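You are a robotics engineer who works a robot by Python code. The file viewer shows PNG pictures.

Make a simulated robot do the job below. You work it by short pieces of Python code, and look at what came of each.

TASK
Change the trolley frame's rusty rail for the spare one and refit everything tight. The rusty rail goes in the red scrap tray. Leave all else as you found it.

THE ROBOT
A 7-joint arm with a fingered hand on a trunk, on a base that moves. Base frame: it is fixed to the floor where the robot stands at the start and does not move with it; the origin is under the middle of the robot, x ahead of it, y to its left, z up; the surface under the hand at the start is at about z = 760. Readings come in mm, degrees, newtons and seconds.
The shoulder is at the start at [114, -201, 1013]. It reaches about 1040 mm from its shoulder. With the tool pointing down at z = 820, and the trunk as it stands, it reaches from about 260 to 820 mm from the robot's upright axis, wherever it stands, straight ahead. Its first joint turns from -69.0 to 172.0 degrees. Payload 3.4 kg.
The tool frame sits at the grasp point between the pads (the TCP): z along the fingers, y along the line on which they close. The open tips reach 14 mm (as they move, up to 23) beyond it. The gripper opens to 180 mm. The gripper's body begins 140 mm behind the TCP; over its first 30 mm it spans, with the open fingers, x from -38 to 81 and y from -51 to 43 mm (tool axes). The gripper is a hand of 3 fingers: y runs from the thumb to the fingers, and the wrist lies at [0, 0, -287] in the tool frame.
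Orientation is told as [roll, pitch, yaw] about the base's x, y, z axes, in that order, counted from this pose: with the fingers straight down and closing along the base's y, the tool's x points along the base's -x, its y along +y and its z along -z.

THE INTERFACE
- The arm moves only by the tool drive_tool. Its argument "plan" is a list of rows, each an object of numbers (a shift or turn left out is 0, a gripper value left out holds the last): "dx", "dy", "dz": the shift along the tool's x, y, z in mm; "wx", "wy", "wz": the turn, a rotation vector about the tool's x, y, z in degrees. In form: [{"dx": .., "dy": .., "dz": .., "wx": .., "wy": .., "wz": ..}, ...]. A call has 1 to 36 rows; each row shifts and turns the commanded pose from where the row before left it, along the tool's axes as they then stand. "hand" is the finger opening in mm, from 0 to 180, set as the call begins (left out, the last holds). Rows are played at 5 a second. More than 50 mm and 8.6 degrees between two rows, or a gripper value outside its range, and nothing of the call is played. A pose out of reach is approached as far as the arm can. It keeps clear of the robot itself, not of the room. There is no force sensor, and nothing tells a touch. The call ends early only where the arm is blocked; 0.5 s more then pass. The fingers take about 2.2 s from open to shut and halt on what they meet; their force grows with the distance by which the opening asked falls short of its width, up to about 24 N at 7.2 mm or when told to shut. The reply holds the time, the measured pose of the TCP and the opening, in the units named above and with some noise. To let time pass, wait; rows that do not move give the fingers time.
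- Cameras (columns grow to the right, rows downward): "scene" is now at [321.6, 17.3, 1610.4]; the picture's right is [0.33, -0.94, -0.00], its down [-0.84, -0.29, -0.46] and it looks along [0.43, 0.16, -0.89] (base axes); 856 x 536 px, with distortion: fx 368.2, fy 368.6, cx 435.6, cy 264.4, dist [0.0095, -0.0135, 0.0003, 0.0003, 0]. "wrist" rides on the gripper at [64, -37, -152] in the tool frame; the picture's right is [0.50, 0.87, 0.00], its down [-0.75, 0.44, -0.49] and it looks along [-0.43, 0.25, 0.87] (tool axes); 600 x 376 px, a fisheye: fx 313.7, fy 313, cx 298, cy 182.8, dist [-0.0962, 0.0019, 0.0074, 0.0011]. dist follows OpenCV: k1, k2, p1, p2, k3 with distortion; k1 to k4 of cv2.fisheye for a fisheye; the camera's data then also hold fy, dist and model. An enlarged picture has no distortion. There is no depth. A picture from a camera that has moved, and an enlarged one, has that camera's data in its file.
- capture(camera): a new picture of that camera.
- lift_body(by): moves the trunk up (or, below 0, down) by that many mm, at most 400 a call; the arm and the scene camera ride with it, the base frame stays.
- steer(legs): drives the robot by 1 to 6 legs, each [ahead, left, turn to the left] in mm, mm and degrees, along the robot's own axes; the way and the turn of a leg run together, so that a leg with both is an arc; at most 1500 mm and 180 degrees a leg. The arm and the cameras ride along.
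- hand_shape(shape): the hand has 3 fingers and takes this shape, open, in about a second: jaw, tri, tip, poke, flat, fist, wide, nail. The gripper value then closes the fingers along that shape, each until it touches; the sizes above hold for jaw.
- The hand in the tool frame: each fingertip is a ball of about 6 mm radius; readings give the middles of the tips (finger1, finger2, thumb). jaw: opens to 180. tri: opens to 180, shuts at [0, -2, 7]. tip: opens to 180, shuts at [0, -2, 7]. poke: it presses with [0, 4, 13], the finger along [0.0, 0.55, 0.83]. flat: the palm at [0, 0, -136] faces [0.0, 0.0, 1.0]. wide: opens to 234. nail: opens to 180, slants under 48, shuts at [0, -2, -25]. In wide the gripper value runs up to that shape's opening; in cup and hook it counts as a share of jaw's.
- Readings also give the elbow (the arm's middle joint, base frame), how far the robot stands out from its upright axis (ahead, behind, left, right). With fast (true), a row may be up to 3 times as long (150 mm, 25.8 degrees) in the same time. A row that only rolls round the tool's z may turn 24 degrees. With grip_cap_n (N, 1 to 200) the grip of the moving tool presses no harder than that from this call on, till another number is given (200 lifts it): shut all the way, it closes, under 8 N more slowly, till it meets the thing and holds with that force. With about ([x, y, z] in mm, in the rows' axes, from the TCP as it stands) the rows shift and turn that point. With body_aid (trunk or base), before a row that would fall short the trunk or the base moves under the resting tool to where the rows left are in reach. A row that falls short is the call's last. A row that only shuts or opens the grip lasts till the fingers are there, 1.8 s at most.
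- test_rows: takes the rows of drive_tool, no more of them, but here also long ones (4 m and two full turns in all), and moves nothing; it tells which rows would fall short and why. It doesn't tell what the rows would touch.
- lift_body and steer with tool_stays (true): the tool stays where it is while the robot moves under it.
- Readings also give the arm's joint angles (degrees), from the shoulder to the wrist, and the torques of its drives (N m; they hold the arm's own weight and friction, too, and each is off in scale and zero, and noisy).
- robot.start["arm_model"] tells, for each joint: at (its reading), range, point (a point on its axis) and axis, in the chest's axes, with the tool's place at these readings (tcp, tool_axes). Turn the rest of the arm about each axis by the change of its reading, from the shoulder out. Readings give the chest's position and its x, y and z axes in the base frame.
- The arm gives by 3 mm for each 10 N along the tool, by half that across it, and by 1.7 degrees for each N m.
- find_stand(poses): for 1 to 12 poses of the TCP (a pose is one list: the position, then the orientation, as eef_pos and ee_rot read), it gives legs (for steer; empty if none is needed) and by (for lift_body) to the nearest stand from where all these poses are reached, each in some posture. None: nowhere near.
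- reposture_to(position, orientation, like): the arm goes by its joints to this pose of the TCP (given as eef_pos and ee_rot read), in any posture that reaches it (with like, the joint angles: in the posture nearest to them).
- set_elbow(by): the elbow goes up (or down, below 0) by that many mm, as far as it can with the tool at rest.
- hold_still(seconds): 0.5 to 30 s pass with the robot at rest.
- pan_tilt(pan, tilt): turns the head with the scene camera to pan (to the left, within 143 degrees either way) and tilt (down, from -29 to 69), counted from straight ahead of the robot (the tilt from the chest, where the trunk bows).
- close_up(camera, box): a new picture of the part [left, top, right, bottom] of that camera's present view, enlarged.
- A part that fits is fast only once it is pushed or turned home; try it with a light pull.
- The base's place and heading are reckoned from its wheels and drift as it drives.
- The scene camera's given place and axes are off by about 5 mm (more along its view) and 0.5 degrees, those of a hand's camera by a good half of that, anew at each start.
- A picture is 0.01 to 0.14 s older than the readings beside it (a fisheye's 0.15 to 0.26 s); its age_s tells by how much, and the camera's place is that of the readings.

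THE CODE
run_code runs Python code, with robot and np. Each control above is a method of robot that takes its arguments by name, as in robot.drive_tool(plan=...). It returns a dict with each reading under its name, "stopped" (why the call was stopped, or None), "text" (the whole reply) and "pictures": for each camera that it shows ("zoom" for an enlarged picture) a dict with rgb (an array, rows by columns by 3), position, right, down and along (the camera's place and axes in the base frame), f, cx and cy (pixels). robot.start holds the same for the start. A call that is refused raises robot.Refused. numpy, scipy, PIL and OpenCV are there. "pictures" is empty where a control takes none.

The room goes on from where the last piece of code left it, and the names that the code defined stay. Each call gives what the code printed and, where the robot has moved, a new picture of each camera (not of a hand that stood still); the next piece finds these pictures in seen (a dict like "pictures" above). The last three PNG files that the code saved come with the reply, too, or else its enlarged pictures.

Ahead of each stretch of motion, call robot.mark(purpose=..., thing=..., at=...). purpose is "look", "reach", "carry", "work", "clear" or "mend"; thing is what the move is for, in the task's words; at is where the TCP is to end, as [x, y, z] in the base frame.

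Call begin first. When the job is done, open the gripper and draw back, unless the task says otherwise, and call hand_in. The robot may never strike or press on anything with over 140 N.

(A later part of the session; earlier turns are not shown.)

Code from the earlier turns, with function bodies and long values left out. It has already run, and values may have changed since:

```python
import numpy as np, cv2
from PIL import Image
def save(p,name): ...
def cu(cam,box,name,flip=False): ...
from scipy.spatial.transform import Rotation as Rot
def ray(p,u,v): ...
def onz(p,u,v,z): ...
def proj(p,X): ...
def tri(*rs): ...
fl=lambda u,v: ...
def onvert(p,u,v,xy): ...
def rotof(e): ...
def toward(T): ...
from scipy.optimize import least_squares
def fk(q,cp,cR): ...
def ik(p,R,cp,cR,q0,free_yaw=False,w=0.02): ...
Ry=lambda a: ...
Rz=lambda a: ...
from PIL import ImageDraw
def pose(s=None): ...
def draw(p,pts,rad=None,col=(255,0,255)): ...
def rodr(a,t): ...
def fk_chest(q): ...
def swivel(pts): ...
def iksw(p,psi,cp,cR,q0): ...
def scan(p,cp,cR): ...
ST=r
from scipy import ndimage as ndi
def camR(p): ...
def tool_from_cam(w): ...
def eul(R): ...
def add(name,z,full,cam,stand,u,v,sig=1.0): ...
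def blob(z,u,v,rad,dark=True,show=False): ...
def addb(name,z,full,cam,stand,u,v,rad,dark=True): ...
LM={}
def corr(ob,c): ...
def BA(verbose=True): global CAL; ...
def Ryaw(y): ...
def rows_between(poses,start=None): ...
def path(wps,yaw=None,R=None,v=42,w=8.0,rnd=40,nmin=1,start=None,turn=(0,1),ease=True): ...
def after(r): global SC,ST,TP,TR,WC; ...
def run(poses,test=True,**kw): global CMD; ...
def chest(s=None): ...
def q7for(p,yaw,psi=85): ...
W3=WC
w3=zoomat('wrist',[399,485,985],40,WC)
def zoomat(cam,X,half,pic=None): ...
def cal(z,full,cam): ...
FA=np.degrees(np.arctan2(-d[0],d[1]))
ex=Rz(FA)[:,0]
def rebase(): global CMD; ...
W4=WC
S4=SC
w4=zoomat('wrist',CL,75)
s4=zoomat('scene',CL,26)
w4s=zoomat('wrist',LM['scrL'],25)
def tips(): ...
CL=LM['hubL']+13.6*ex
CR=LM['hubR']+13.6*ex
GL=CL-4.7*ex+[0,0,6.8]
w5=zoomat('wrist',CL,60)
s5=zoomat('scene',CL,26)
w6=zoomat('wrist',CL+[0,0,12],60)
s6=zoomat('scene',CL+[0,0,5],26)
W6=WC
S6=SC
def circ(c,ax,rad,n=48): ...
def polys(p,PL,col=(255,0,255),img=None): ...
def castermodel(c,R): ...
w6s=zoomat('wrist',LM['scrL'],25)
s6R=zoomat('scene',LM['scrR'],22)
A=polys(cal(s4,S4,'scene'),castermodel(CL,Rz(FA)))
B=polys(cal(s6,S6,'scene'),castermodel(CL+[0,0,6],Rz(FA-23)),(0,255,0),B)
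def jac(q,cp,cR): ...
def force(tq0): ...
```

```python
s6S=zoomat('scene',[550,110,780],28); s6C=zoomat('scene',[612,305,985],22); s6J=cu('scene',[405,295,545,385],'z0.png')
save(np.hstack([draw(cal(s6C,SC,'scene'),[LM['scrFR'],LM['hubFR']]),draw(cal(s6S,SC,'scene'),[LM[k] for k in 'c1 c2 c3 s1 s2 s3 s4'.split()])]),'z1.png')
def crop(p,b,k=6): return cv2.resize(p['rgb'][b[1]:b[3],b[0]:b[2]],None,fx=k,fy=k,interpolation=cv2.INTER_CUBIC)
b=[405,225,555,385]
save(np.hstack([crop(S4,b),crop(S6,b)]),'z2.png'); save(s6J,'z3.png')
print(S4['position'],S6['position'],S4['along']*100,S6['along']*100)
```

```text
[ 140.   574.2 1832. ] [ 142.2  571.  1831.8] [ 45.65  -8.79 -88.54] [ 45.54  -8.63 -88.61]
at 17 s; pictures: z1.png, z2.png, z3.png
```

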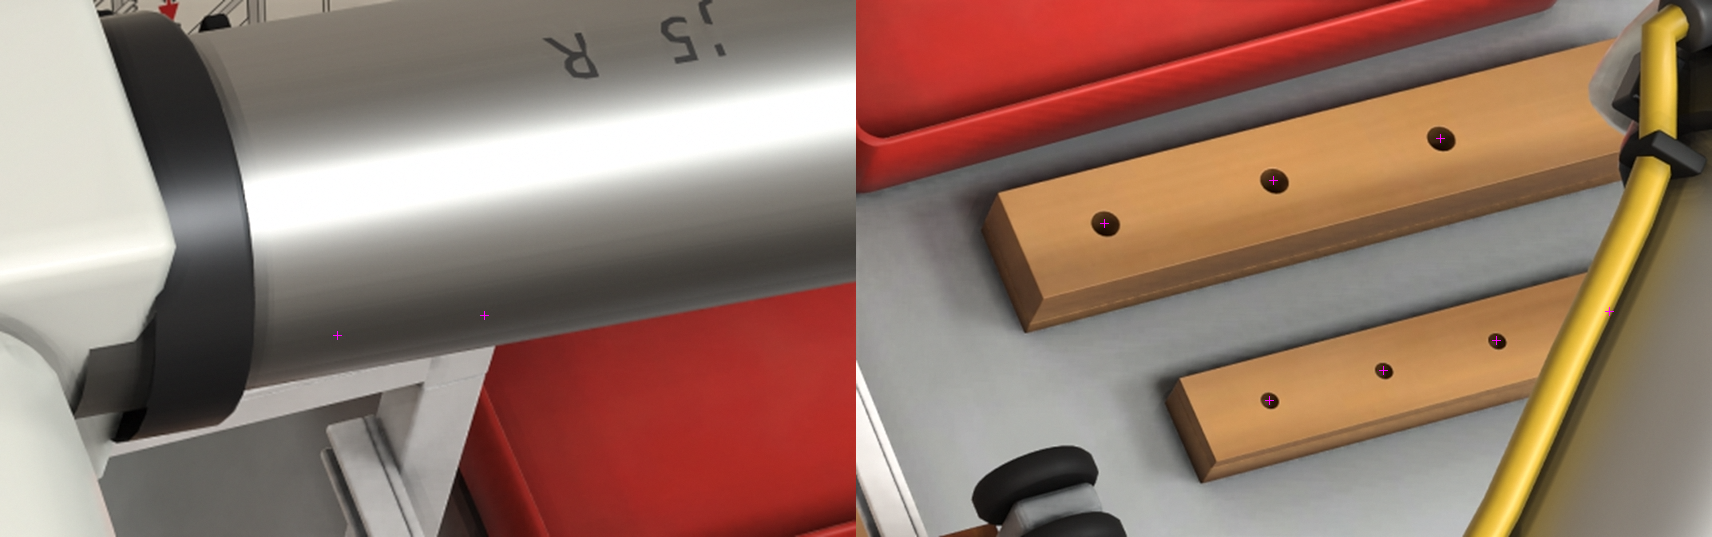

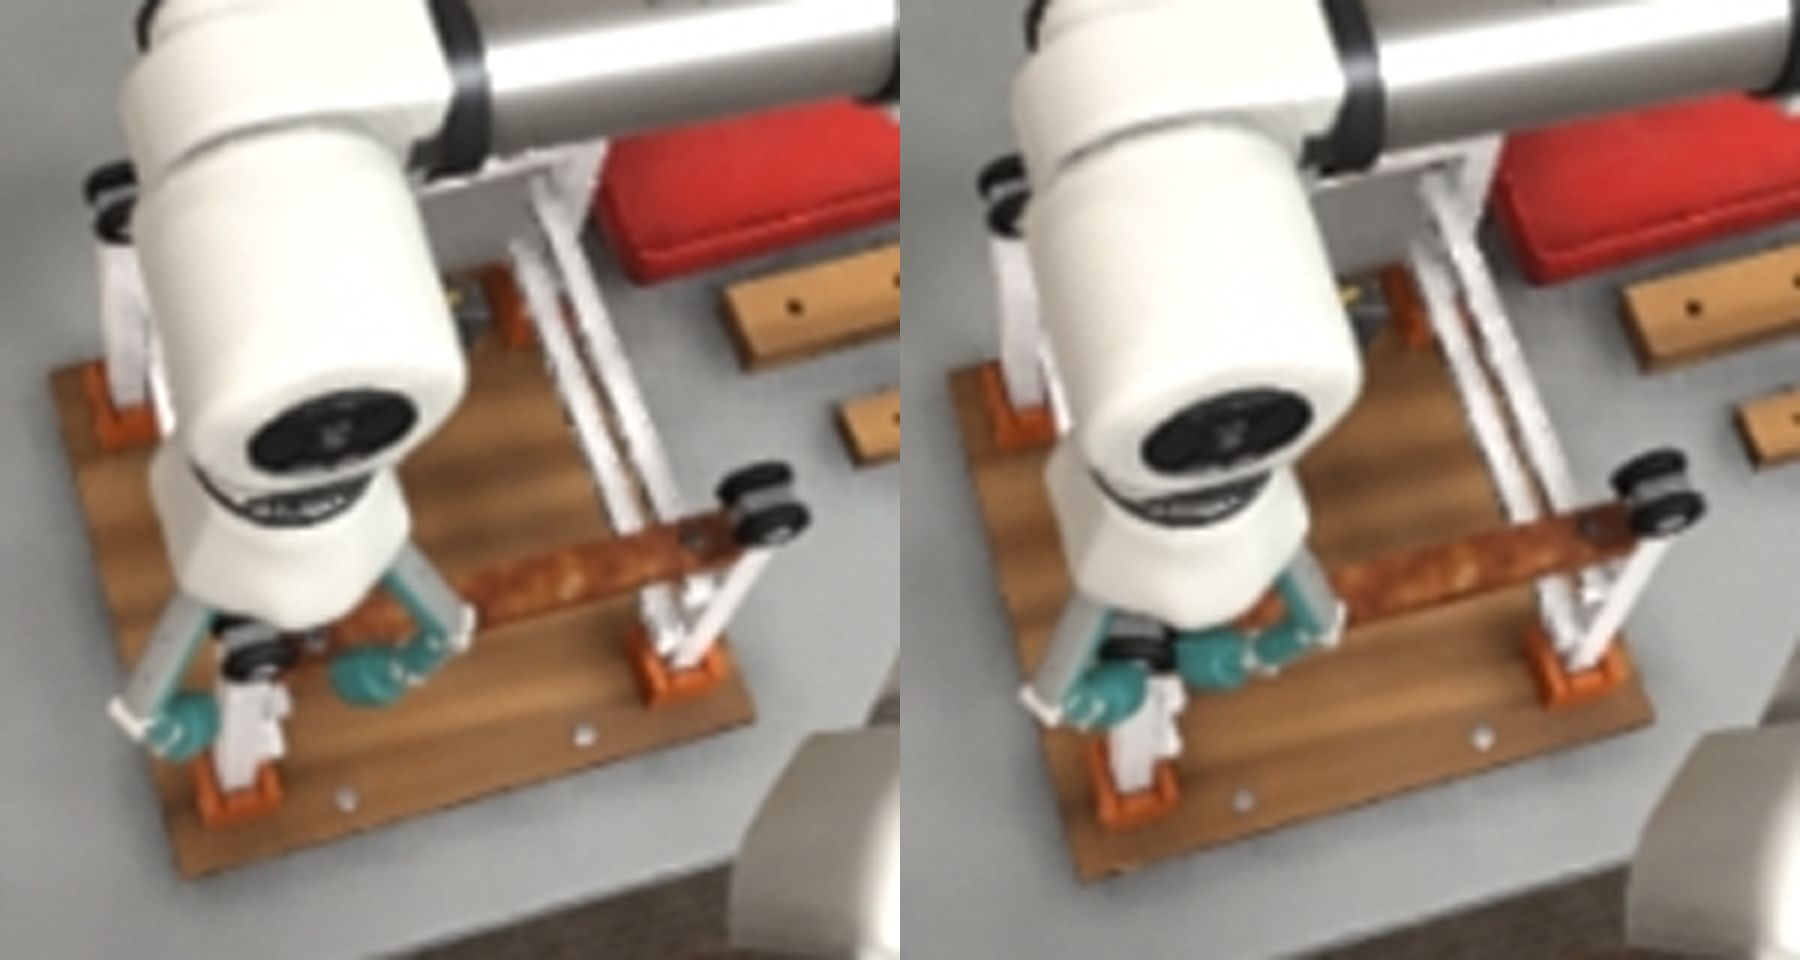

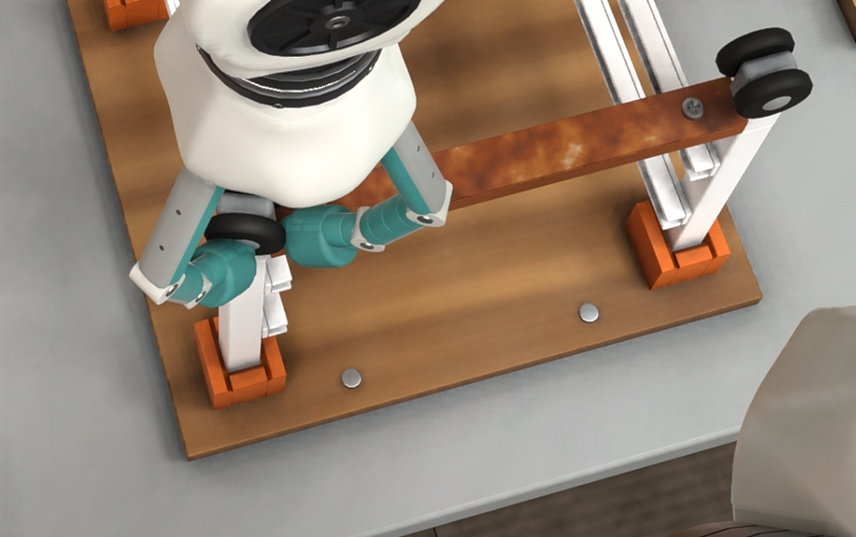

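```python
def rays_of(p,uv):
    uv=np.asarray(uv,float); d=np.outer((uv[:,0]-p['cx'])/p['f'],p['right'])+np.outer((uv[:,1]-p['cy'])/p['f'],p['down'])+np.array(p['along'])
    return np.array(p['position'],float), d/np.linalg.norm(d,axis=1)[:,None]
def wheel_edges(p,c,radmm=30,step=4,thr=None):
    im=cv2.GaussianBlur(p['rgb'],(0,0),1.2).astype(float); g=im.mean(2); sat=im.max(2)-im.min(2)
    m=(g<(thr or 62))&(sat<13)
    u,v=proj(p,c); k=p['f']/((c-p['position'])@p['along']); yy,xx=np.mgrid[:g.shape[0],:g.shape[1]]
    m&=np.hypot(xx-u,yy-v)<radmm*k
    m=ndi.binary_opening(ndi.binary_fill_holes(ndi.binary_closing(m,iterations=2)),iterations=3)
    teal=ndi.binary_dilation((im[...,1]-im[...,0]>18)&(im[...,2]-im[...,0]>12),iterations=5)
    cs,_=cv2.findContours(m.astype(np.uint8),cv2.RETR_EXTERNAL,cv2.CHAIN_APPROX_NONE)
    gs=cv2.GaussianBlur(g,(0,0),1.5); gm=np.hypot(*np.gradient(gs))
    P=np.vstack([x[:,0] for x in cs if len(x)>60])[::step]
    return np.array([q for q in P if not teal[q[1],q[0]] and gm[q[1],q[0]]>3.0 and np.hypot(q[0]-u,q[1]-v)<radmm*k-3])
WM=np.array([16.5,9.0,4.2,3.0])
def wheel_sdf(X,c,R,wm):
    Y=(X-c)@R; a=np.abs(np.abs(Y[...,0])-wm[1])-(wm[2]-wm[3]); rr=np.hypot(Y[...,1],Y[...,2])-(wm[0]-wm[3])
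    return np.hypot(np.maximum(a,0),np.maximum(rr,0))+np.minimum(np.maximum(a,rr),0)-wm[3]
def sil_res(E,c,R,wm):
    out=[]
    for o,d in E:
        t=(d@(c-o))[:,None]+np.linspace(-24,24,97)[None]; out.append(wheel_sdf(o+d[:,None]*t[...,None],c,R,wm).min(1))
    return np.concatenate(out)
def Rc(yaw,tilt): return Rz(yaw)@Rot.from_euler('y',tilt,degrees=True).as_matrix()
def fit_caster(views,c0,yaw0,shape=False,prior=None):
    UV=[wheel_edges(p,c0) for p in views]; E=[rays_of(p,uv) for p,uv in zip(views,UV)]
    def res(x):
        r_=sil_res(E,x[:3],Rc(x[3],x[4]),x[5:9] if shape else WM)
        return np.r_[r_,(x[:3]-c0)*(prior or .02),x[4]*.02]
    x=np.r_[c0,yaw0,0,WM] if shape else np.r_[c0,yaw0,0]
    for fs in (1.0,.25): s=least_squares(res,x,loss='cauchy',f_scale=fs,diff_step=None,x_scale=1); x=s.x
    print('fit',x,'inl',(np.abs(s.fun)<.4).sum(),'/',len(s.fun))
    ims=[]
    for p,uv,e in zip(views,UV,E):
        im=p['rgb'].copy(); rs=sil_res([e],x[:3],Rc(x[3],x[4]),x[5:9] if shape else WM)
        for q,z in zip(uv,rs): cv2.circle(im,(int(q[0]),int(q[1])),1,(0,255,0) if abs(z)<.4 else (255,0,0),-1)
        ims.append(im)
    return x,ims
def row(ims,h=537): return np.hstack([cv2.resize(i,(int(i.shape[1]*h/i.shape[0]),h)) for i in ims])
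x,ims=fit_caster([cal(w4,W4,'wrist'),cal(s4,S4,'scene'),cal(w3,W3,'wrist')],CL,FA,True); WM=x[5:9]; print(CL); save(row(ims),'z1.png')
x6,ims=fit_caster([cal(w6,W6,'wrist'),cal(s6,S6,'scene')],CL+[3,2,5],FA-23); save(row(ims),'z2.png')
w6f=zoomat('wrist',LM['hubFL']+[14,-10,-10],24); s6D=zoomat('scene',LM['hubFL'],22)
save(row([draw(cal(w6f,W6,'wrist'),[LM['hubFL']]),draw(cal(s6D,S6,'scene'),[LM['hubFL']])],600),'z3.png')
```

```text
fit [ 395.21  497.22  991.65    4.43    0.18   15.3     8.92    3.27 -891.86] inl 333 / 649
[395.76 497.13 990.82]
fit [397.69 501.02 998.58 -17.47   0.32] inl 132 / 244
at 17 s; pictures: z1.png, z2.png, z3.png
```

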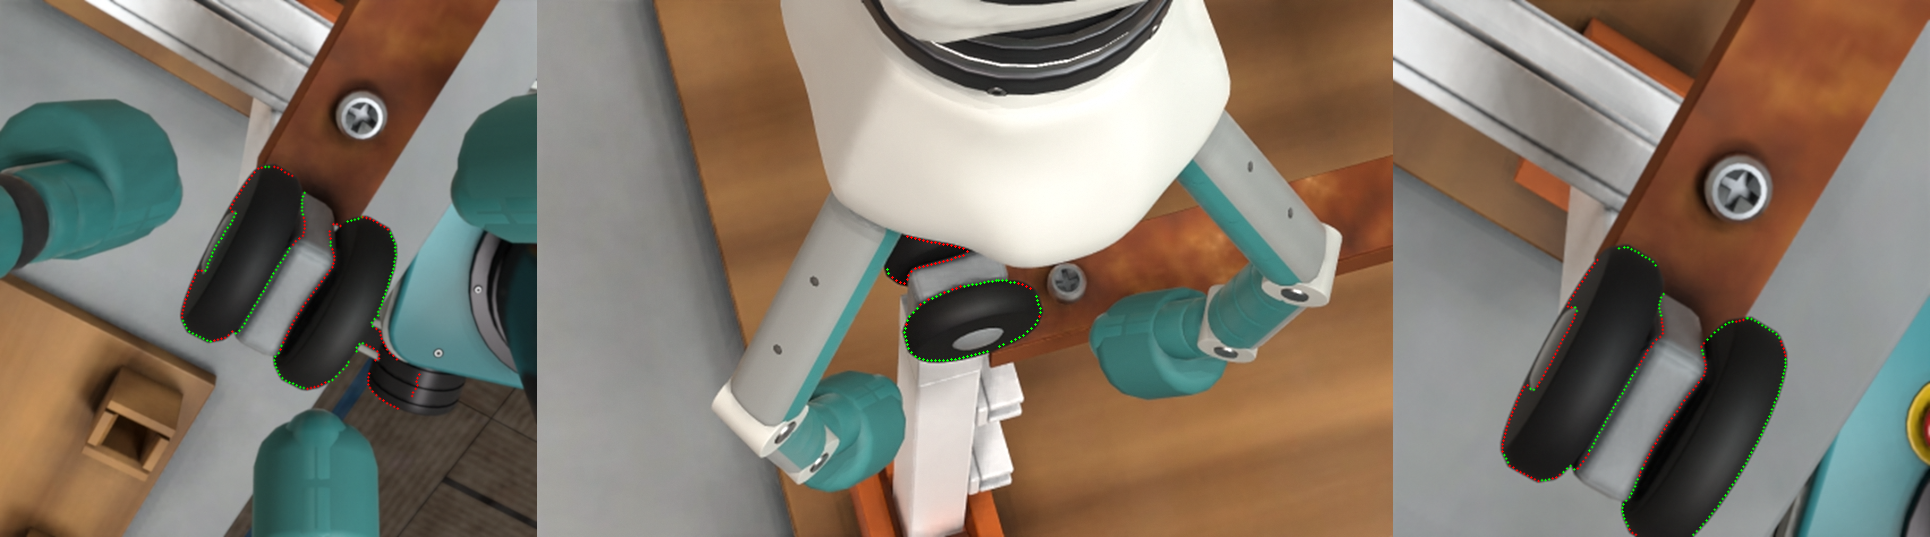

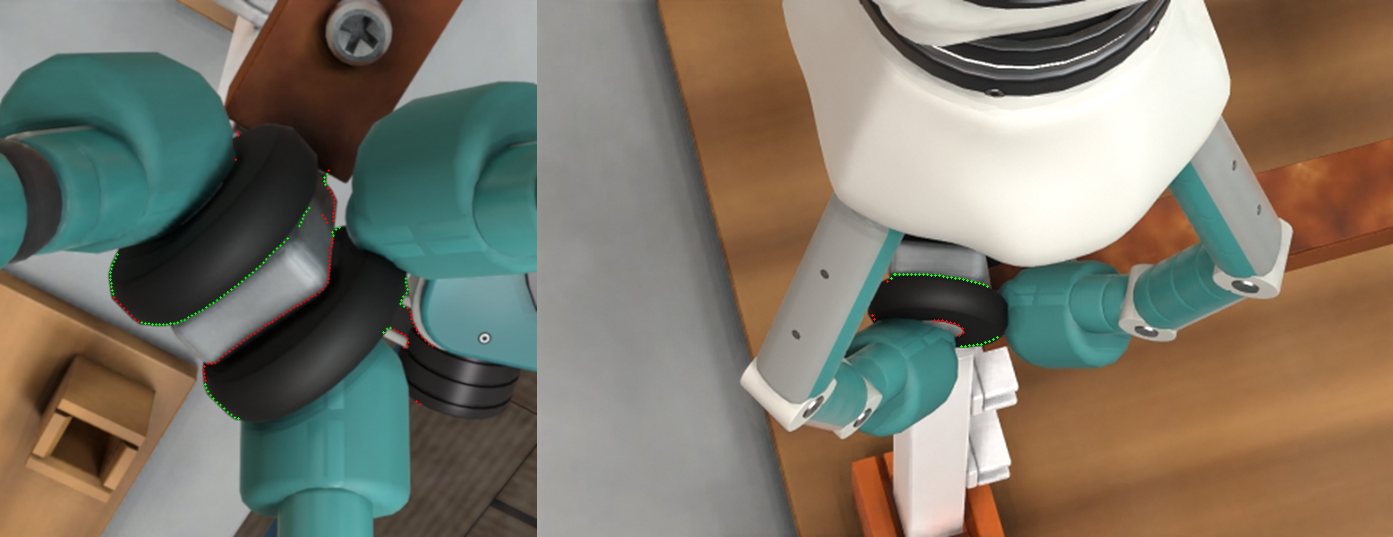

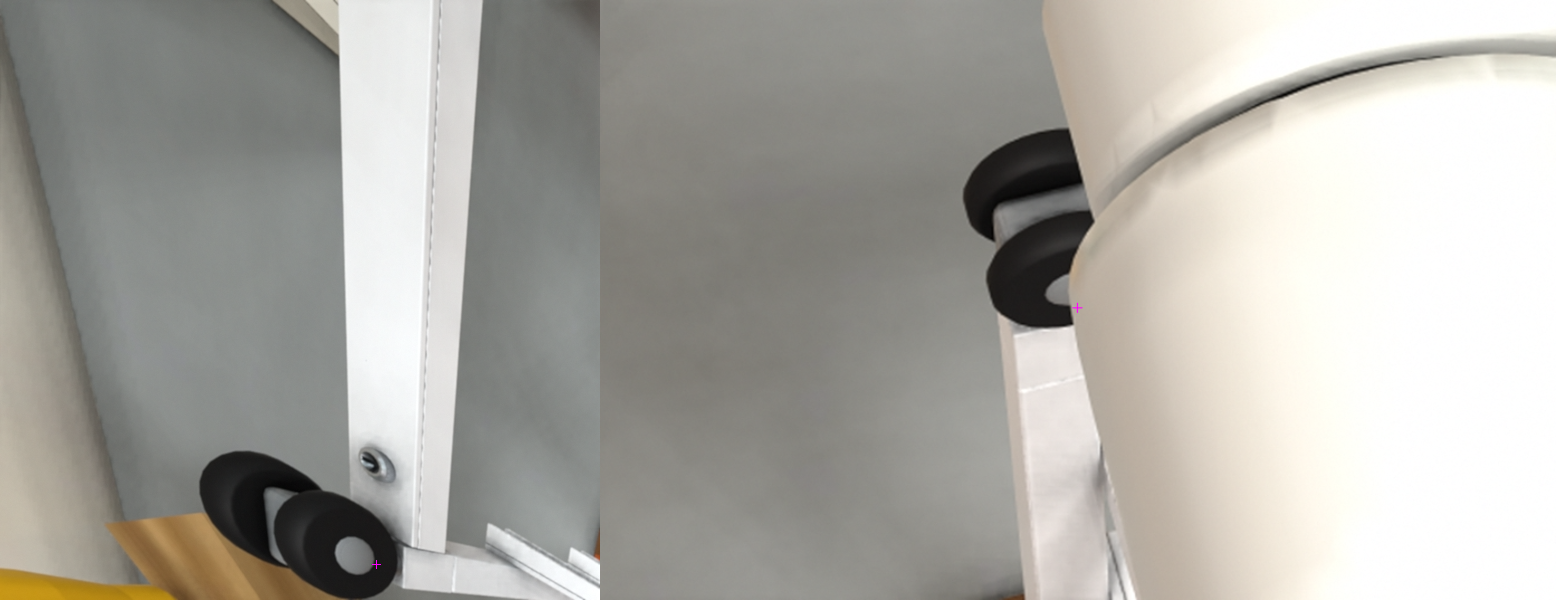

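```python
def fit_rigid(obs,c0,verbose=True):
    def res(x):
        R=Rot.from_rotvec(np.radians(x[3:])).as_matrix(); out=[]
        for X,p,u,v in obs:
            o,d=ray(p,u,v); out.append(np.cross(R@(X-c0)+c0+x[:3]-o,d))
        return np.r_[np.concatenate(out),x*.01]
    s=least_squares(res,np.zeros(6)); x=s.x; R=Rot.from_rotvec(np.radians(x[3:])).as_matrix()
    if verbose: print('rigid',x,'res',np.linalg.norm(s.fun[:-6].reshape(-1,3),axis=1))
    return lambda X:R@(np.array(X)-c0)+c0+x[:3]
cw=lambda z,W=None:cal(z,W or WC,'wrist'); cs_=lambda z,S=None:cal(z,S or SC,'scene')
T=fit_rigid([(LM['scrL'],cw(w6s),282,306),(LM['scrR'],cs_(s6R),427,256),(LM['hubR'],cs_(s6R),595,247),(LM['hubFL'],cw(w6f),354,555),(LM['hubFL'],cs_(s6D),467,290),(LM['scrFL'],cw(w6f),371,463)],CL)
for n,X in [('CL',CL),('CR',CR),('FL',LM['hubFL']+13.6*ex),('FR',LM['hubFR']+13.6*ex)]:
    F=np.r_[X[:2],772]; print(n,'top',T(X)-X,'foot',T(F)-F)
def fit_caster(views,c0,yaw0,shape=False,prior=None):
    UV=[wheel_edges(p,c0) for p in views]; E=[rays_of(p,uv) for p,uv in zip(views,UV)]
    wm=lambda x:np.r_[x[5:8],WM[3]] if shape else WM
    def res(x): return np.r_[sil_res(E,x[:3],Rc(x[3],x[4]),wm(x)),(x[:3]-c0)*(prior or .02),x[4]*.02]
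    x=np.r_[c0,yaw0,0,WM[:3]] if shape else np.r_[c0,yaw0,0]
    for fs in (1.0,.25): s=least_squares(res,x,loss='cauchy',f_scale=fs); x=s.x
    print('fit',x,'inl',(np.abs(s.fun)<.4).sum(),'/',len(s.fun))
    ims=[]
    for p,uv,e in zip(views,UV,E):
        im=p['rgb'].copy(); rs=sil_res([e],x[:3],Rc(x[3],x[4]),wm(x))
        for q,z in zip(uv,rs): cv2.circle(im,(int(q[0]),int(q[1])),1,(0,255,0) if abs(z)<.4 else (255,0,0),-1)
        ims.append(im)
    return x,ims
WM=np.array([16,9,4,2.0])
x,ims=fit_caster([cal(w4,W4,'wrist'),cal(s4,S4,'scene'),cal(w3,W3,'wrist')],CL,FA,True); WM[:3]=x[5:8]; CLfit=x[:3]
x6,ims=fit_caster([cal(w6,W6,'wrist'),cal(s6,S6,'scene')],CL+[3,2,5],FA-23); print(x6[:3]-CLfit)
```

```text
rigid [ 2.59 -0.57  2.12 -0.69  0.16 -0.09] res [1.98 2.1  2.57 2.34 9.9  1.72]
CL top [ 2.59 -0.57  2.12] foot [ 1.96 -3.19  2.14]
CR top [ 2.25 -0.59  4.61] foot [ 1.62 -3.2   4.63]
FL top [ 2.61 -0.92  1.36] foot [ 1.99 -3.52  1.38]
FR top [ 2.27 -0.91  3.87] foot [ 1.65 -3.53  3.88]
fit [395.53 497.36 991.26   4.24  -0.19  15.36   9.02   3.95] inl 371 / 649
fit [397.78 501.12 998.46 -17.14   0.05] inl 128 / 244
[2.25 3.76 7.2 ]
at 17 s; pictures: none, as the robot has not moved
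```

```python
T=fit_rigid([(LM['scrL'],cw(w6s),282,306),(LM['scrR'],cs_(s6R),427,256),(LM['hubR'],cs_(s6R),595,247),(LM['hubFL'],cw(w6f),354,555),(LM['hubFL'],cs_(s6D),420,260),(LM['scrFL'],cw(w6f),371,463)],CL)
for n,X in [('CL',CL),('CR',CR),('FL',LM['hubFL']+13.6*ex),('FR',LM['hubFR']+13.6*ex)]:
    F=np.r_[X[:2],772]; print(n,'top',T(X)-X,'foot',T(F)-F)
a=cu('scene',[428,335,472,365],'z0.png'); b=cu('scene',[500,318,544,348],'z0.png')
save(row([a['rgb'],b['rgb']]),'z1.png')
```

```text
rigid [ 4.09  0.77  3.75 -0.3   0.57 -0.03] res [0.12 0.44 0.46 0.88 1.06 0.33]
CL top [4.09 0.77 3.75] foot [ 1.92 -0.39  3.76]
CR top [3.97 0.76 4.71] foot [ 1.8  -0.39  4.73]
FL top [4.08 0.64 1.68] foot [ 1.92 -0.51  1.69]
FR top [3.97 0.64 2.66] foot [ 1.8  -0.52  2.67]
at 17 s; pictures: z0.png, z1.png
```

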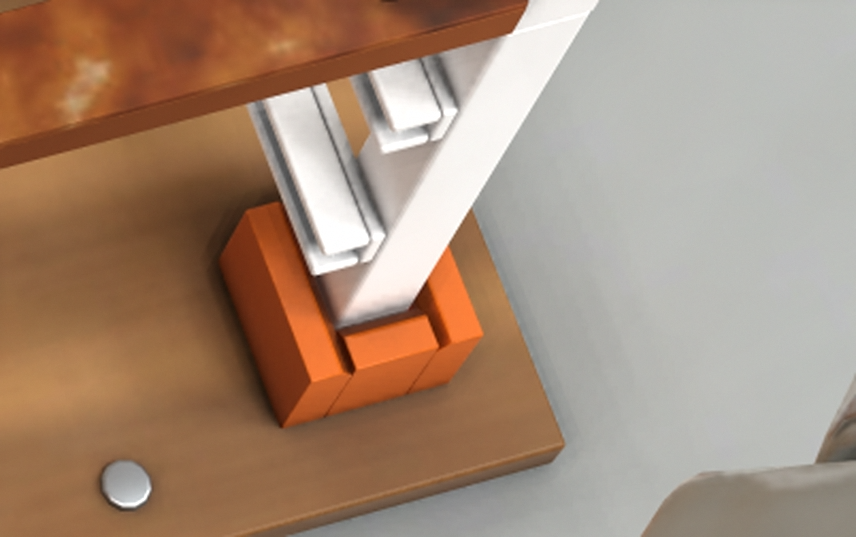

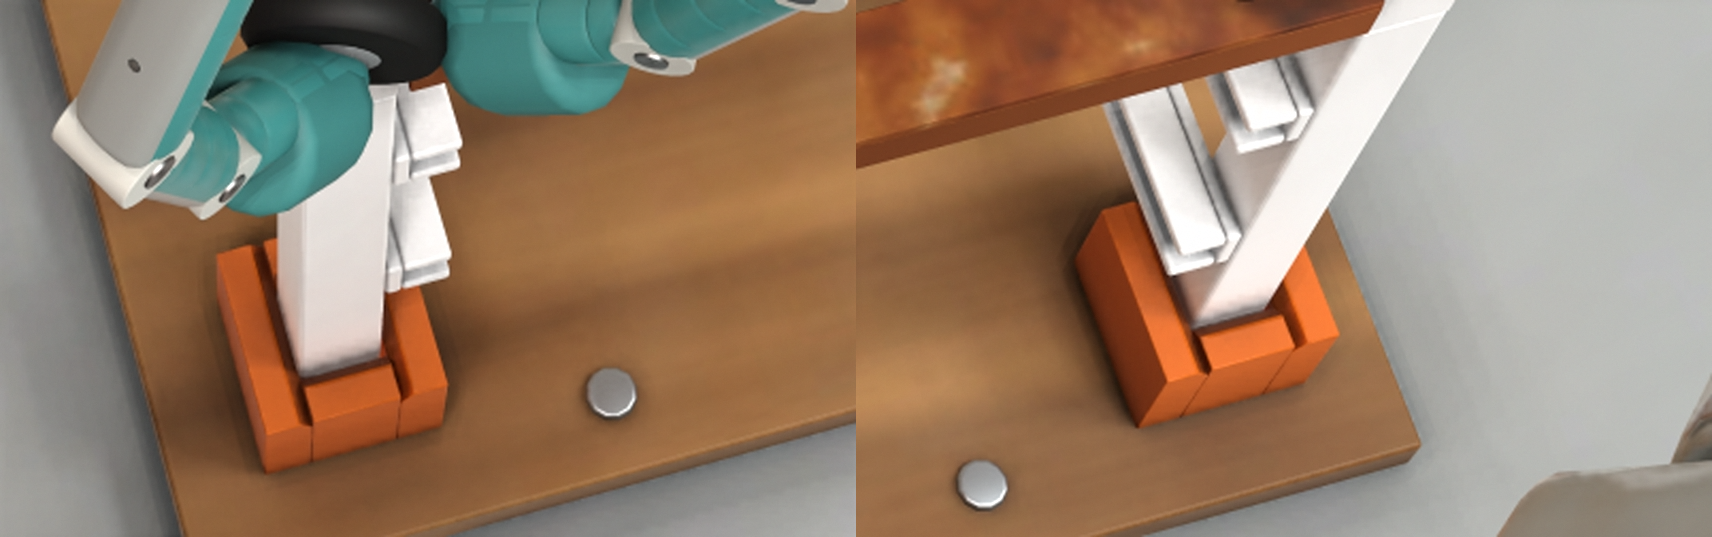

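```python
TQ0=np.array([13.08,-2.29,5.89,-1.19,0.95,-0.07,-0.1])
robot.mark(purpose='work',thing='left caster',at=[391,489.8,1009.6])
r=run(path([[391,489.8,1009.6]],v=2.5))
print('force',force(TQ0))
def look_caster(c0,yaw0,extra=[]):
    global wz,sz
    wz=zoomat('wrist',c0,60); sz=zoomat('scene',c0,26)
    x,ims=fit_caster([cw(wz),cs_(sz)],np.array(c0,float),yaw0); save(row(ims),'z1.png'); return x
x7=look_caster(x6[:3]+[-2,-3,3],-18); print(x7[:3]-CLfit, 'in hand',x7[:3]-TP)
ws=zoomat('wrist',LM['scrL'],25); sR=zoomat('scene',LM['scrR'],22)
save(row([draw(cw(ws),[LM['scrL']]),draw(cs_(sR),[LM['scrR'],LM['hubR']])]),'z2.png')
```

```text
t 18.1 stop None | tcp [ 390.96  490.59 1008.74] [-0.21 -0.15 94.31] | read [389.2, 489.1, 1010.2] | err [-0.04  0.79 -0.86] [-0.21 -0.15  0.04] | w 28.2
   q [109.5, 70.2, -91.3, 140.1, -75.9, 94.8, 86.9] tq [12.71, -2.0, 5.4, -1.44, 0.47, 0.6, -0.09] tips [[-0.8, 2.0, 1.1], [-21.1, 6.7, 5.9], [-0.2, -18.1, 5.2]] chest [72.1, 590.0, 1217.1]
force [ 1.49 -2.29 -1.41]
fit [ 391.56  502.03 1010.88  -31.55    5.13] inl 60 / 252
[-3.97  4.68 19.62] in hand [ 0.6  11.45  2.14]
at 18 s; pictures: scene, wrist, z1.png, z2.png
```

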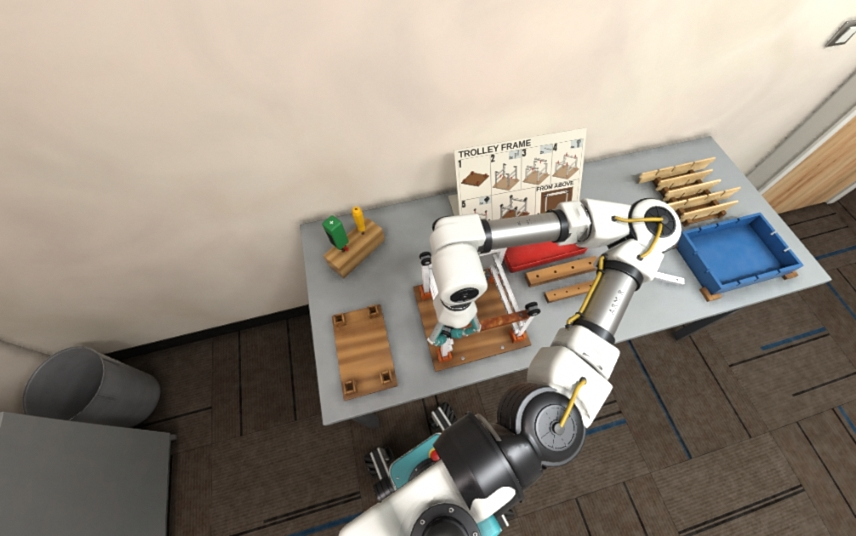

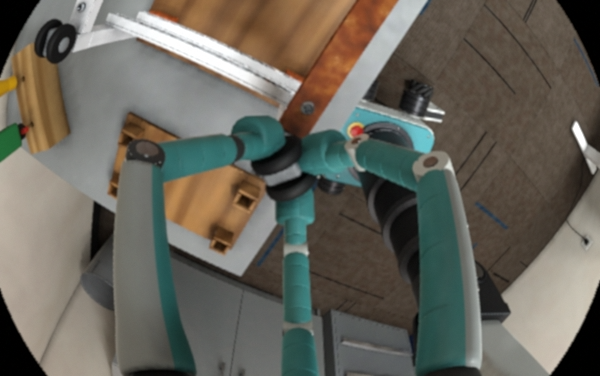

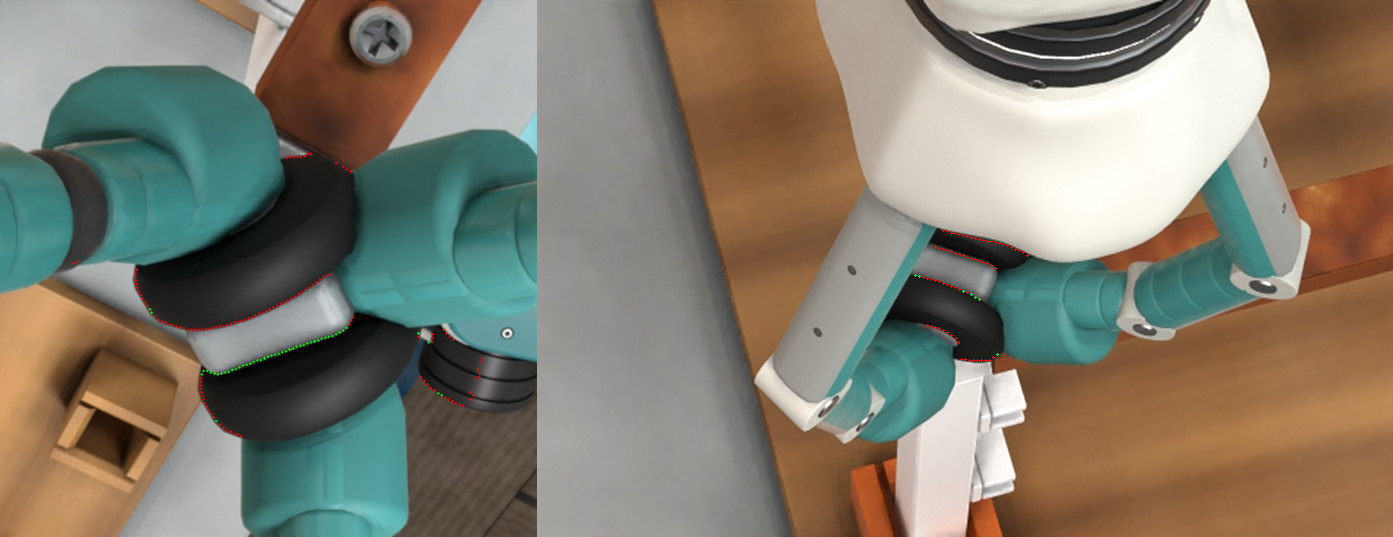

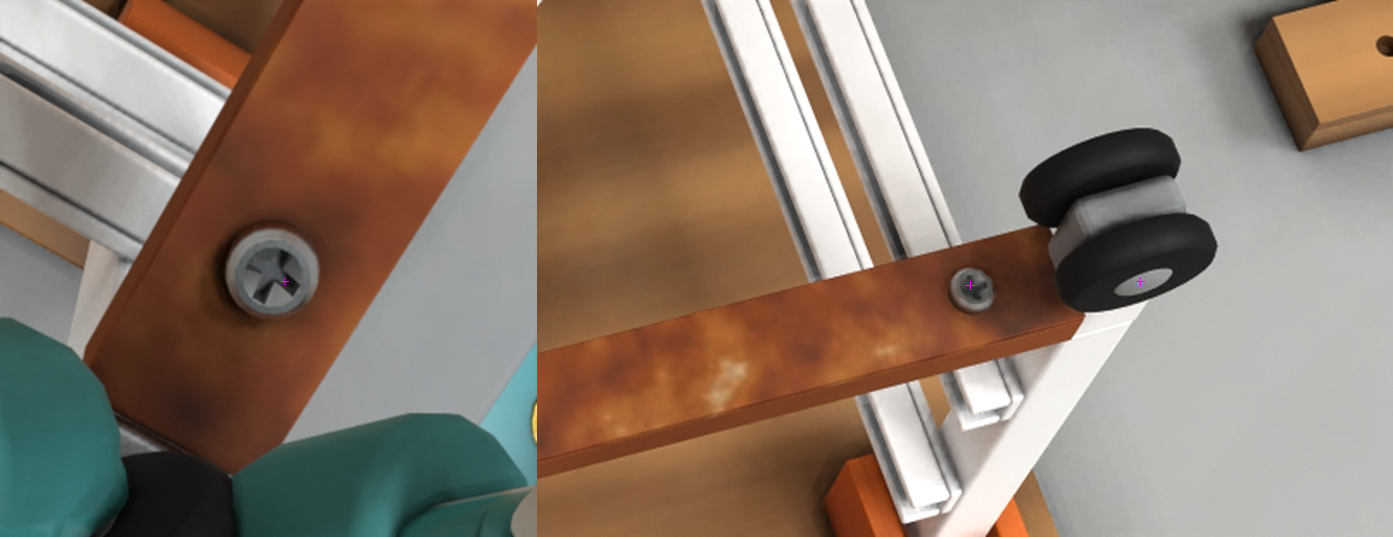

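```python
CM=np.array([15.6,9.0,3.95,2.0, 4.6,10.3,9.5,1.5])
def parts_sdf(X,c,R,m):
    Y=(X-c)@R; rr=np.hypot(Y[...,1],Y[...,2])-(m[0]-m[3]); out=[]
    for s in (-1,1):
        a=np.abs(Y[...,0]-s*m[1])-(m[2]-m[3])
        out.append(np.hypot(np.maximum(a,0),np.maximum(rr,0))+np.minimum(np.maximum(a,rr),0)-m[3])
    zc=(m[6]-16)/2; q=np.abs(Y-[0,0,zc])-(np.array([m[4],m[5],(m[6]+16)/2])-m[7])
    out.append(np.linalg.norm(np.maximum(q,0),axis=-1)+np.minimum(q.max(-1),0)-m[7])
    return out
def sil_res(E,c,R,m):
    out=[]
    for o,d in E:
        t=(d@(c-o))[:,None]+np.linspace(-24,24,65)[None]; S=np.array([s.min(1) for s in parts_sdf(o+d[:,None]*t[...,None],c,R,m)])
        out.append(S[np.abs(S).argmin(0),np.arange(S.shape[1])])
    return np.concatenate(out)
def fit_caster(views,c0,yaw0,shape=False,starts=10,spread=(3,3,3,6,5),radmm=25):
    UV=[wheel_edges(p,c0,radmm,5) for p in views]; E=[rays_of(p,uv) for p,uv in zip(views,UV)]
    mm=lambda x:x[5:13] if shape else CM
    def res(x): return np.r_[sil_res(E,x[:3],Rc(x[3],x[4]),mm(x)),(x[:3]-c0)*.02,x[4]*.01,(mm(x)-CM)*.2]
    best=None; rng=np.random.default_rng(0)
    for k in range(starts):
        x=np.r_[c0,yaw0,0]+(k>0)*rng.normal(size=5)*spread
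        if shape: x=np.r_[x,CM]
        for fs in (.8,.25): s=least_squares(res,x,loss='cauchy',f_scale=fs,max_nfev=40); x=s.x
        if best is None or s.cost<best.cost: best=s
    s=best;x=s.x; n=sum(len(u) for u in UV)
    print('fit',x,'inl',(np.abs(s.fun[:n])<.4).sum(),'/',n)
    ims=[]
    for p,uv,e in zip(views,UV,E):
        im=p['rgb'].copy(); rs=sil_res([e],x[:3],Rc(x[3],x[4]),mm(x))
        for q,z in zip(uv,rs): cv2.circle(im,(int(q[0]),int(q[1])),1,(0,255,0) if abs(z)<.4 else (255,0,0),-1)
        ims.append(im)
    return x,ims
x,ims=fit_caster([cal(w4,W4,'wrist'),cal(s4,S4,'scene'),cal(w3,W3,'wrist'),cs_(sR)][:3],CL,FA,True,1); CM=x[5:13]; CLfit=x[:3]; save(row(ims),'z2.png')
x7=look_caster([393,498,1003],-33); print(x7[:3]-CLfit,'in hand',x7[:3]-TP)
```

```text
fit [395.53 497.41 991.12   4.16  -0.06  15.48   8.97   4.2    2.87   2.69
  10.4   10.99  -2.51] inl 366 / 503
fit [ 395.66  501.27 1002.48  -31.4    -0.96] inl 129 / 188
[ 0.13  3.86 11.36] in hand [ 4.7  10.68 -6.26]
at 18 s; pictures: z2.png, z1.png
```

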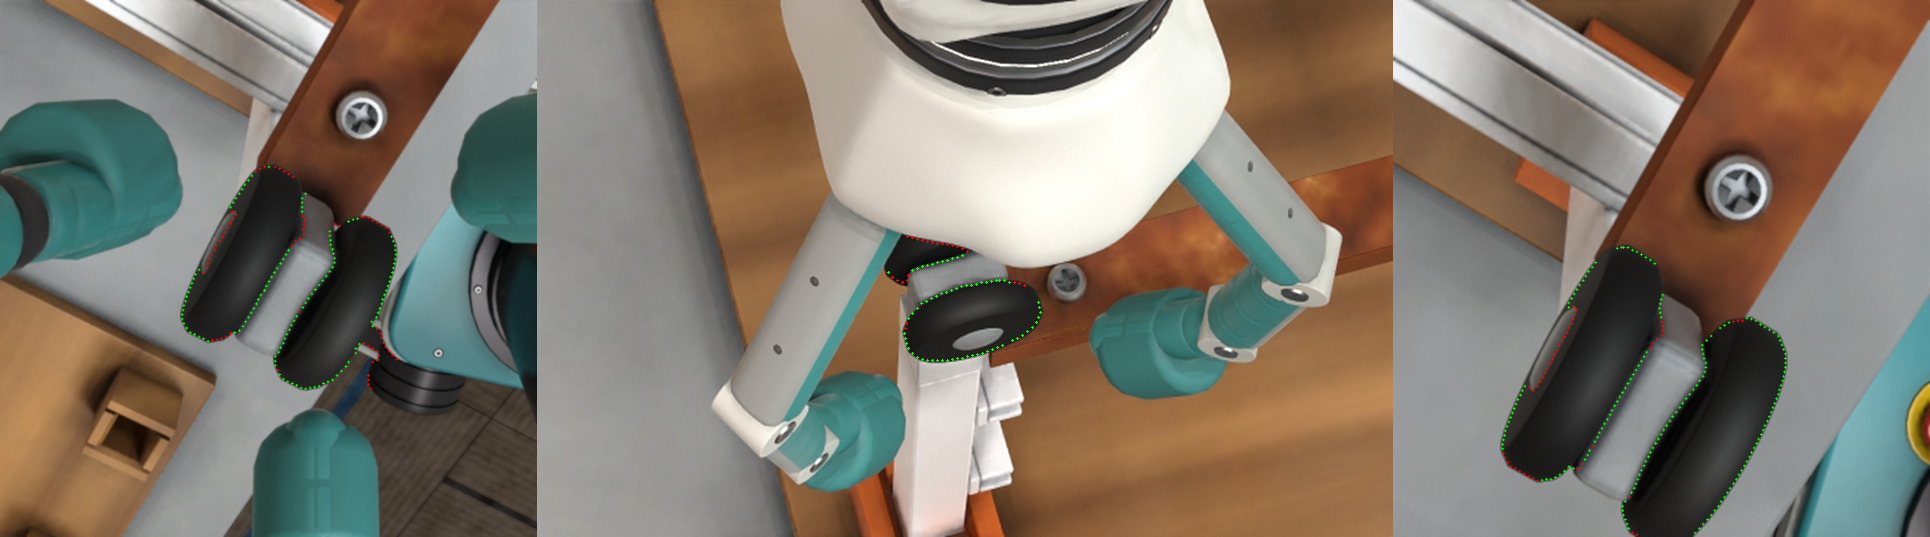

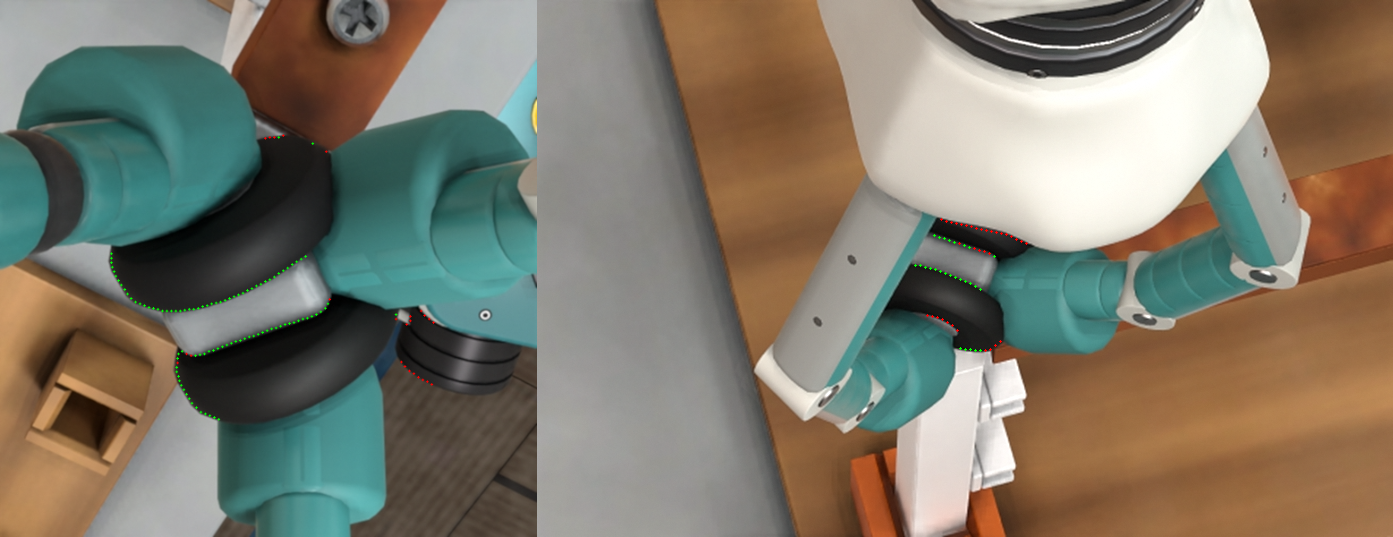

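```python
robot.mark(purpose='work',thing='left caster',at=[391,491,1042])
r=run(path([[390.6,491,1018],[390.6,491,1042]],v=7,rnd=4))
print('force',force(TQ0))
x8=look_caster(x7[:3]+[0,0,33],-31); print(x8[:3]-CLfit,'in hand',x8[:3]-TP)
w8=zoomat('wrist',CL+[0,-8,-22],32); s8=zoomat('scene',CL+[0,0,5],22); sR=zoomat('scene',LM['scrR'],22)
save(row([draw(cw(w8),[LM['scrL']]),s8['rgb'],draw(cs_(sR),[LM['scrR'],LM['hubR']])]),'z2.png')
```

```text
t 20.1 stop None | tcp [ 389.43  489.97 1042.7 ] [-0.29  0.02 94.29] | read [389.3, 490.4, 1042.5] | err [-1.17 -1.03  0.7 ] [-0.29  0.02  0.03] | w 27.5
   q [112.4, 68.6, -88.2, 138.2, -70.9, 98.0, 87.6] tq [13.35, -4.07, 5.65, -2.51, 0.89, -0.16, -0.08] tips [[4.8, 1.2, 3.0], [-14.2, 11.8, 5.9], [-0.7, -18.7, 6.2]] chest [72.2, 588.8, 1218.1]
force [0.64 0.42 1.2 ]
fit [ 393.39  496.97 1036.61  -17.     -2.06] inl 147 / 192
[-2.14 -0.44 45.5 ] in hand [ 3.96  7.01 -6.08]
at 20 s; pictures: scene, wrist, z1.png
```

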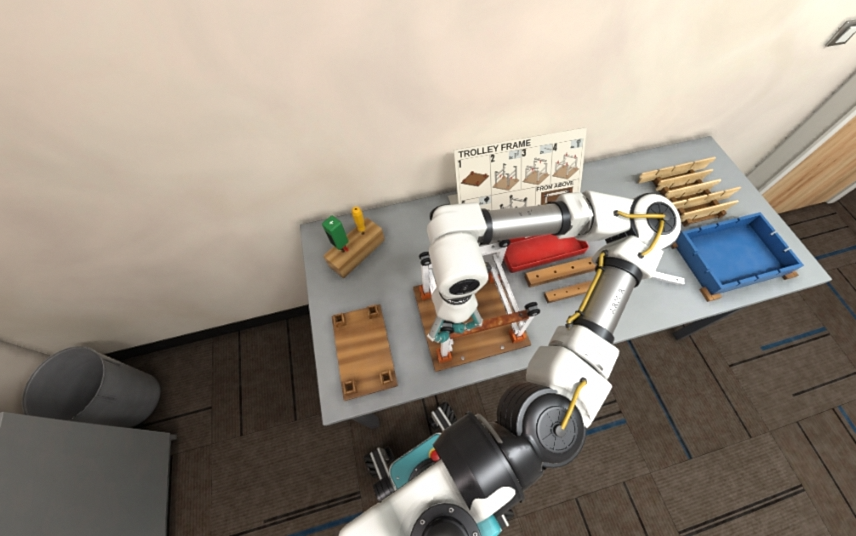

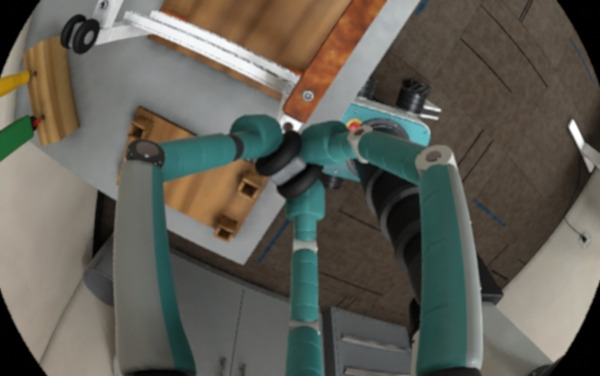

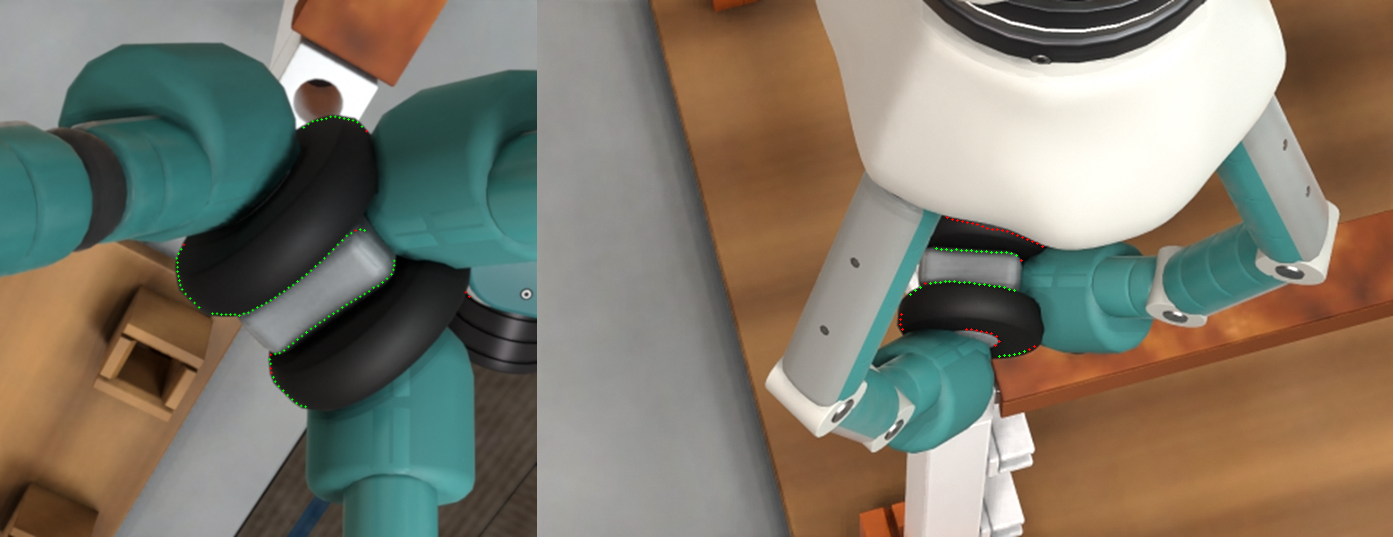

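View /workdir/runs/start0/z2.png

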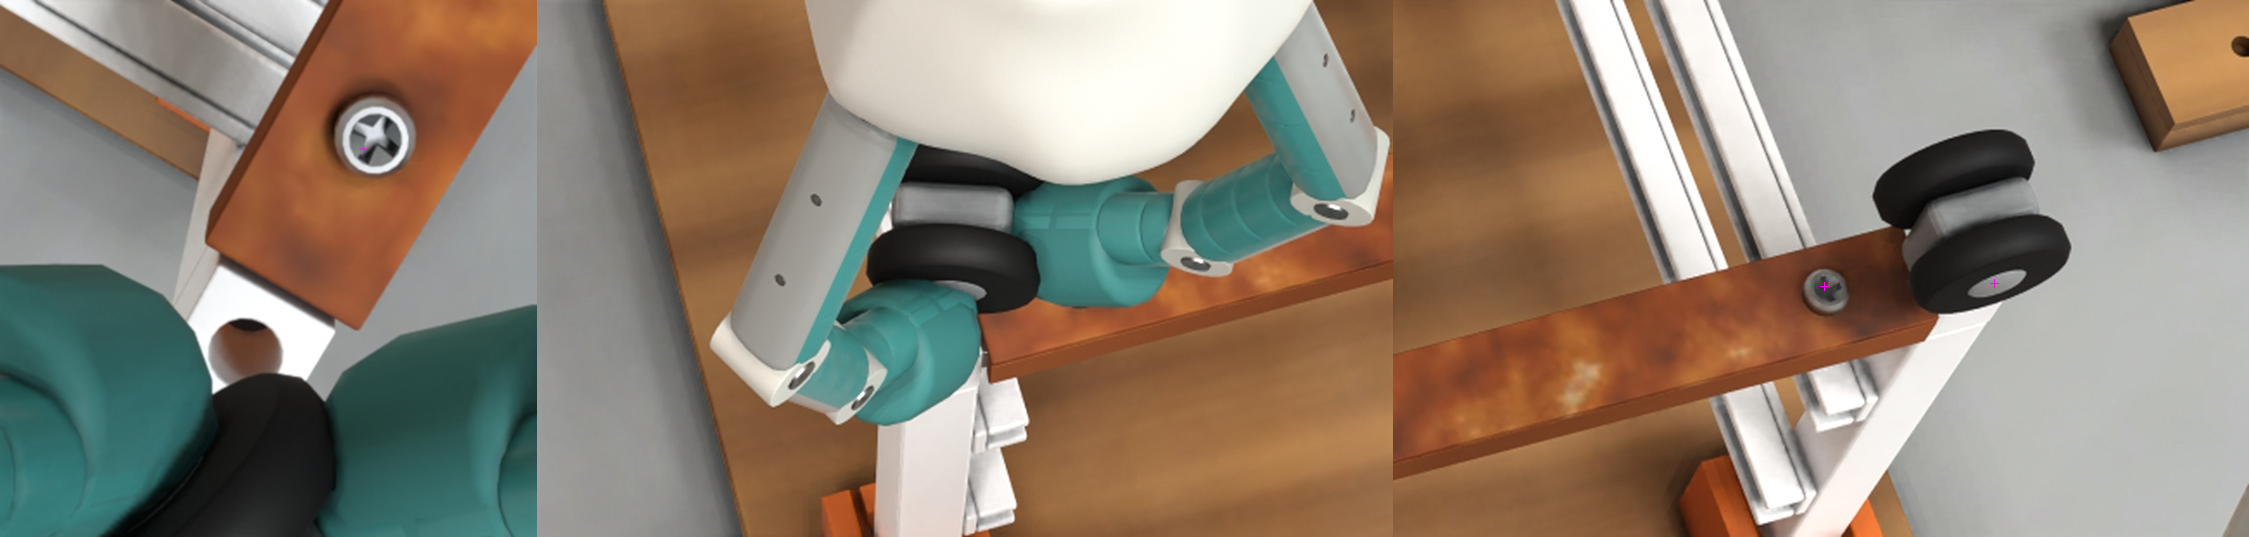

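```python
inh=TR.T@(x8[:3]-TP); print(inh)
rebase()
Y=149.3; tgt=LM['c1']+[0,0,62]-Ryaw(Y)@inh; print(tgt)
robot.mark(purpose='carry',thing='left caster',at=list(tgt))
r=run(path([[470,350,1062],[tgt[0]-8,tgt[1]+8,1045],tgt],yaw=Y,rnd=[70,80],turn=(0,.85)))
c0=TP+TR@inh
x9=look_caster(c0,-17+55); print('in hand',TR.T@(x9[:3]-TP))
w9=zoomat('wrist',LM['c1'],32); s9=zoomat('scene',c0+[0,0,-30],20)
save(row([draw(cw(w9),[LM['c1']]),draw(cs_(s9),[LM['c1'],LM['c2'],x9[:3]+[0,0,-42]])],600),'z2.png')
```

```text
[-6.69 -4.44  6.1 ]
[584.64 156.36 851.55]
t 23.9 stop None | tcp [582.94 156.77 850.88] [ -0.01   0.01 149.4 ] | read [582.1, 156.0, 851.0] | err [-1.69  0.41 -0.67] [-0.01  0.01  0.1 ] | w 27.5
   q [89.5, 101.7, -97.4, 95.9, -90.8, 78.9, -44.1] tq [7.29, 2.33, 8.57, 0.82, 0.88, -0.14, -0.07] tips [[4.0, 1.5, 2.4], [-15.1, 8.8, 5.7], [-0.7, -18.7, 6.2]] chest [72.5, 586.8, 1213.6]
fit [579.67 165.4  845.96  35.05  -0.26] inl 133 / 170
in hand [-7.21 -5.76  4.92]
at 24 s; pictures: scene, wrist, z1.png, z2.png
```

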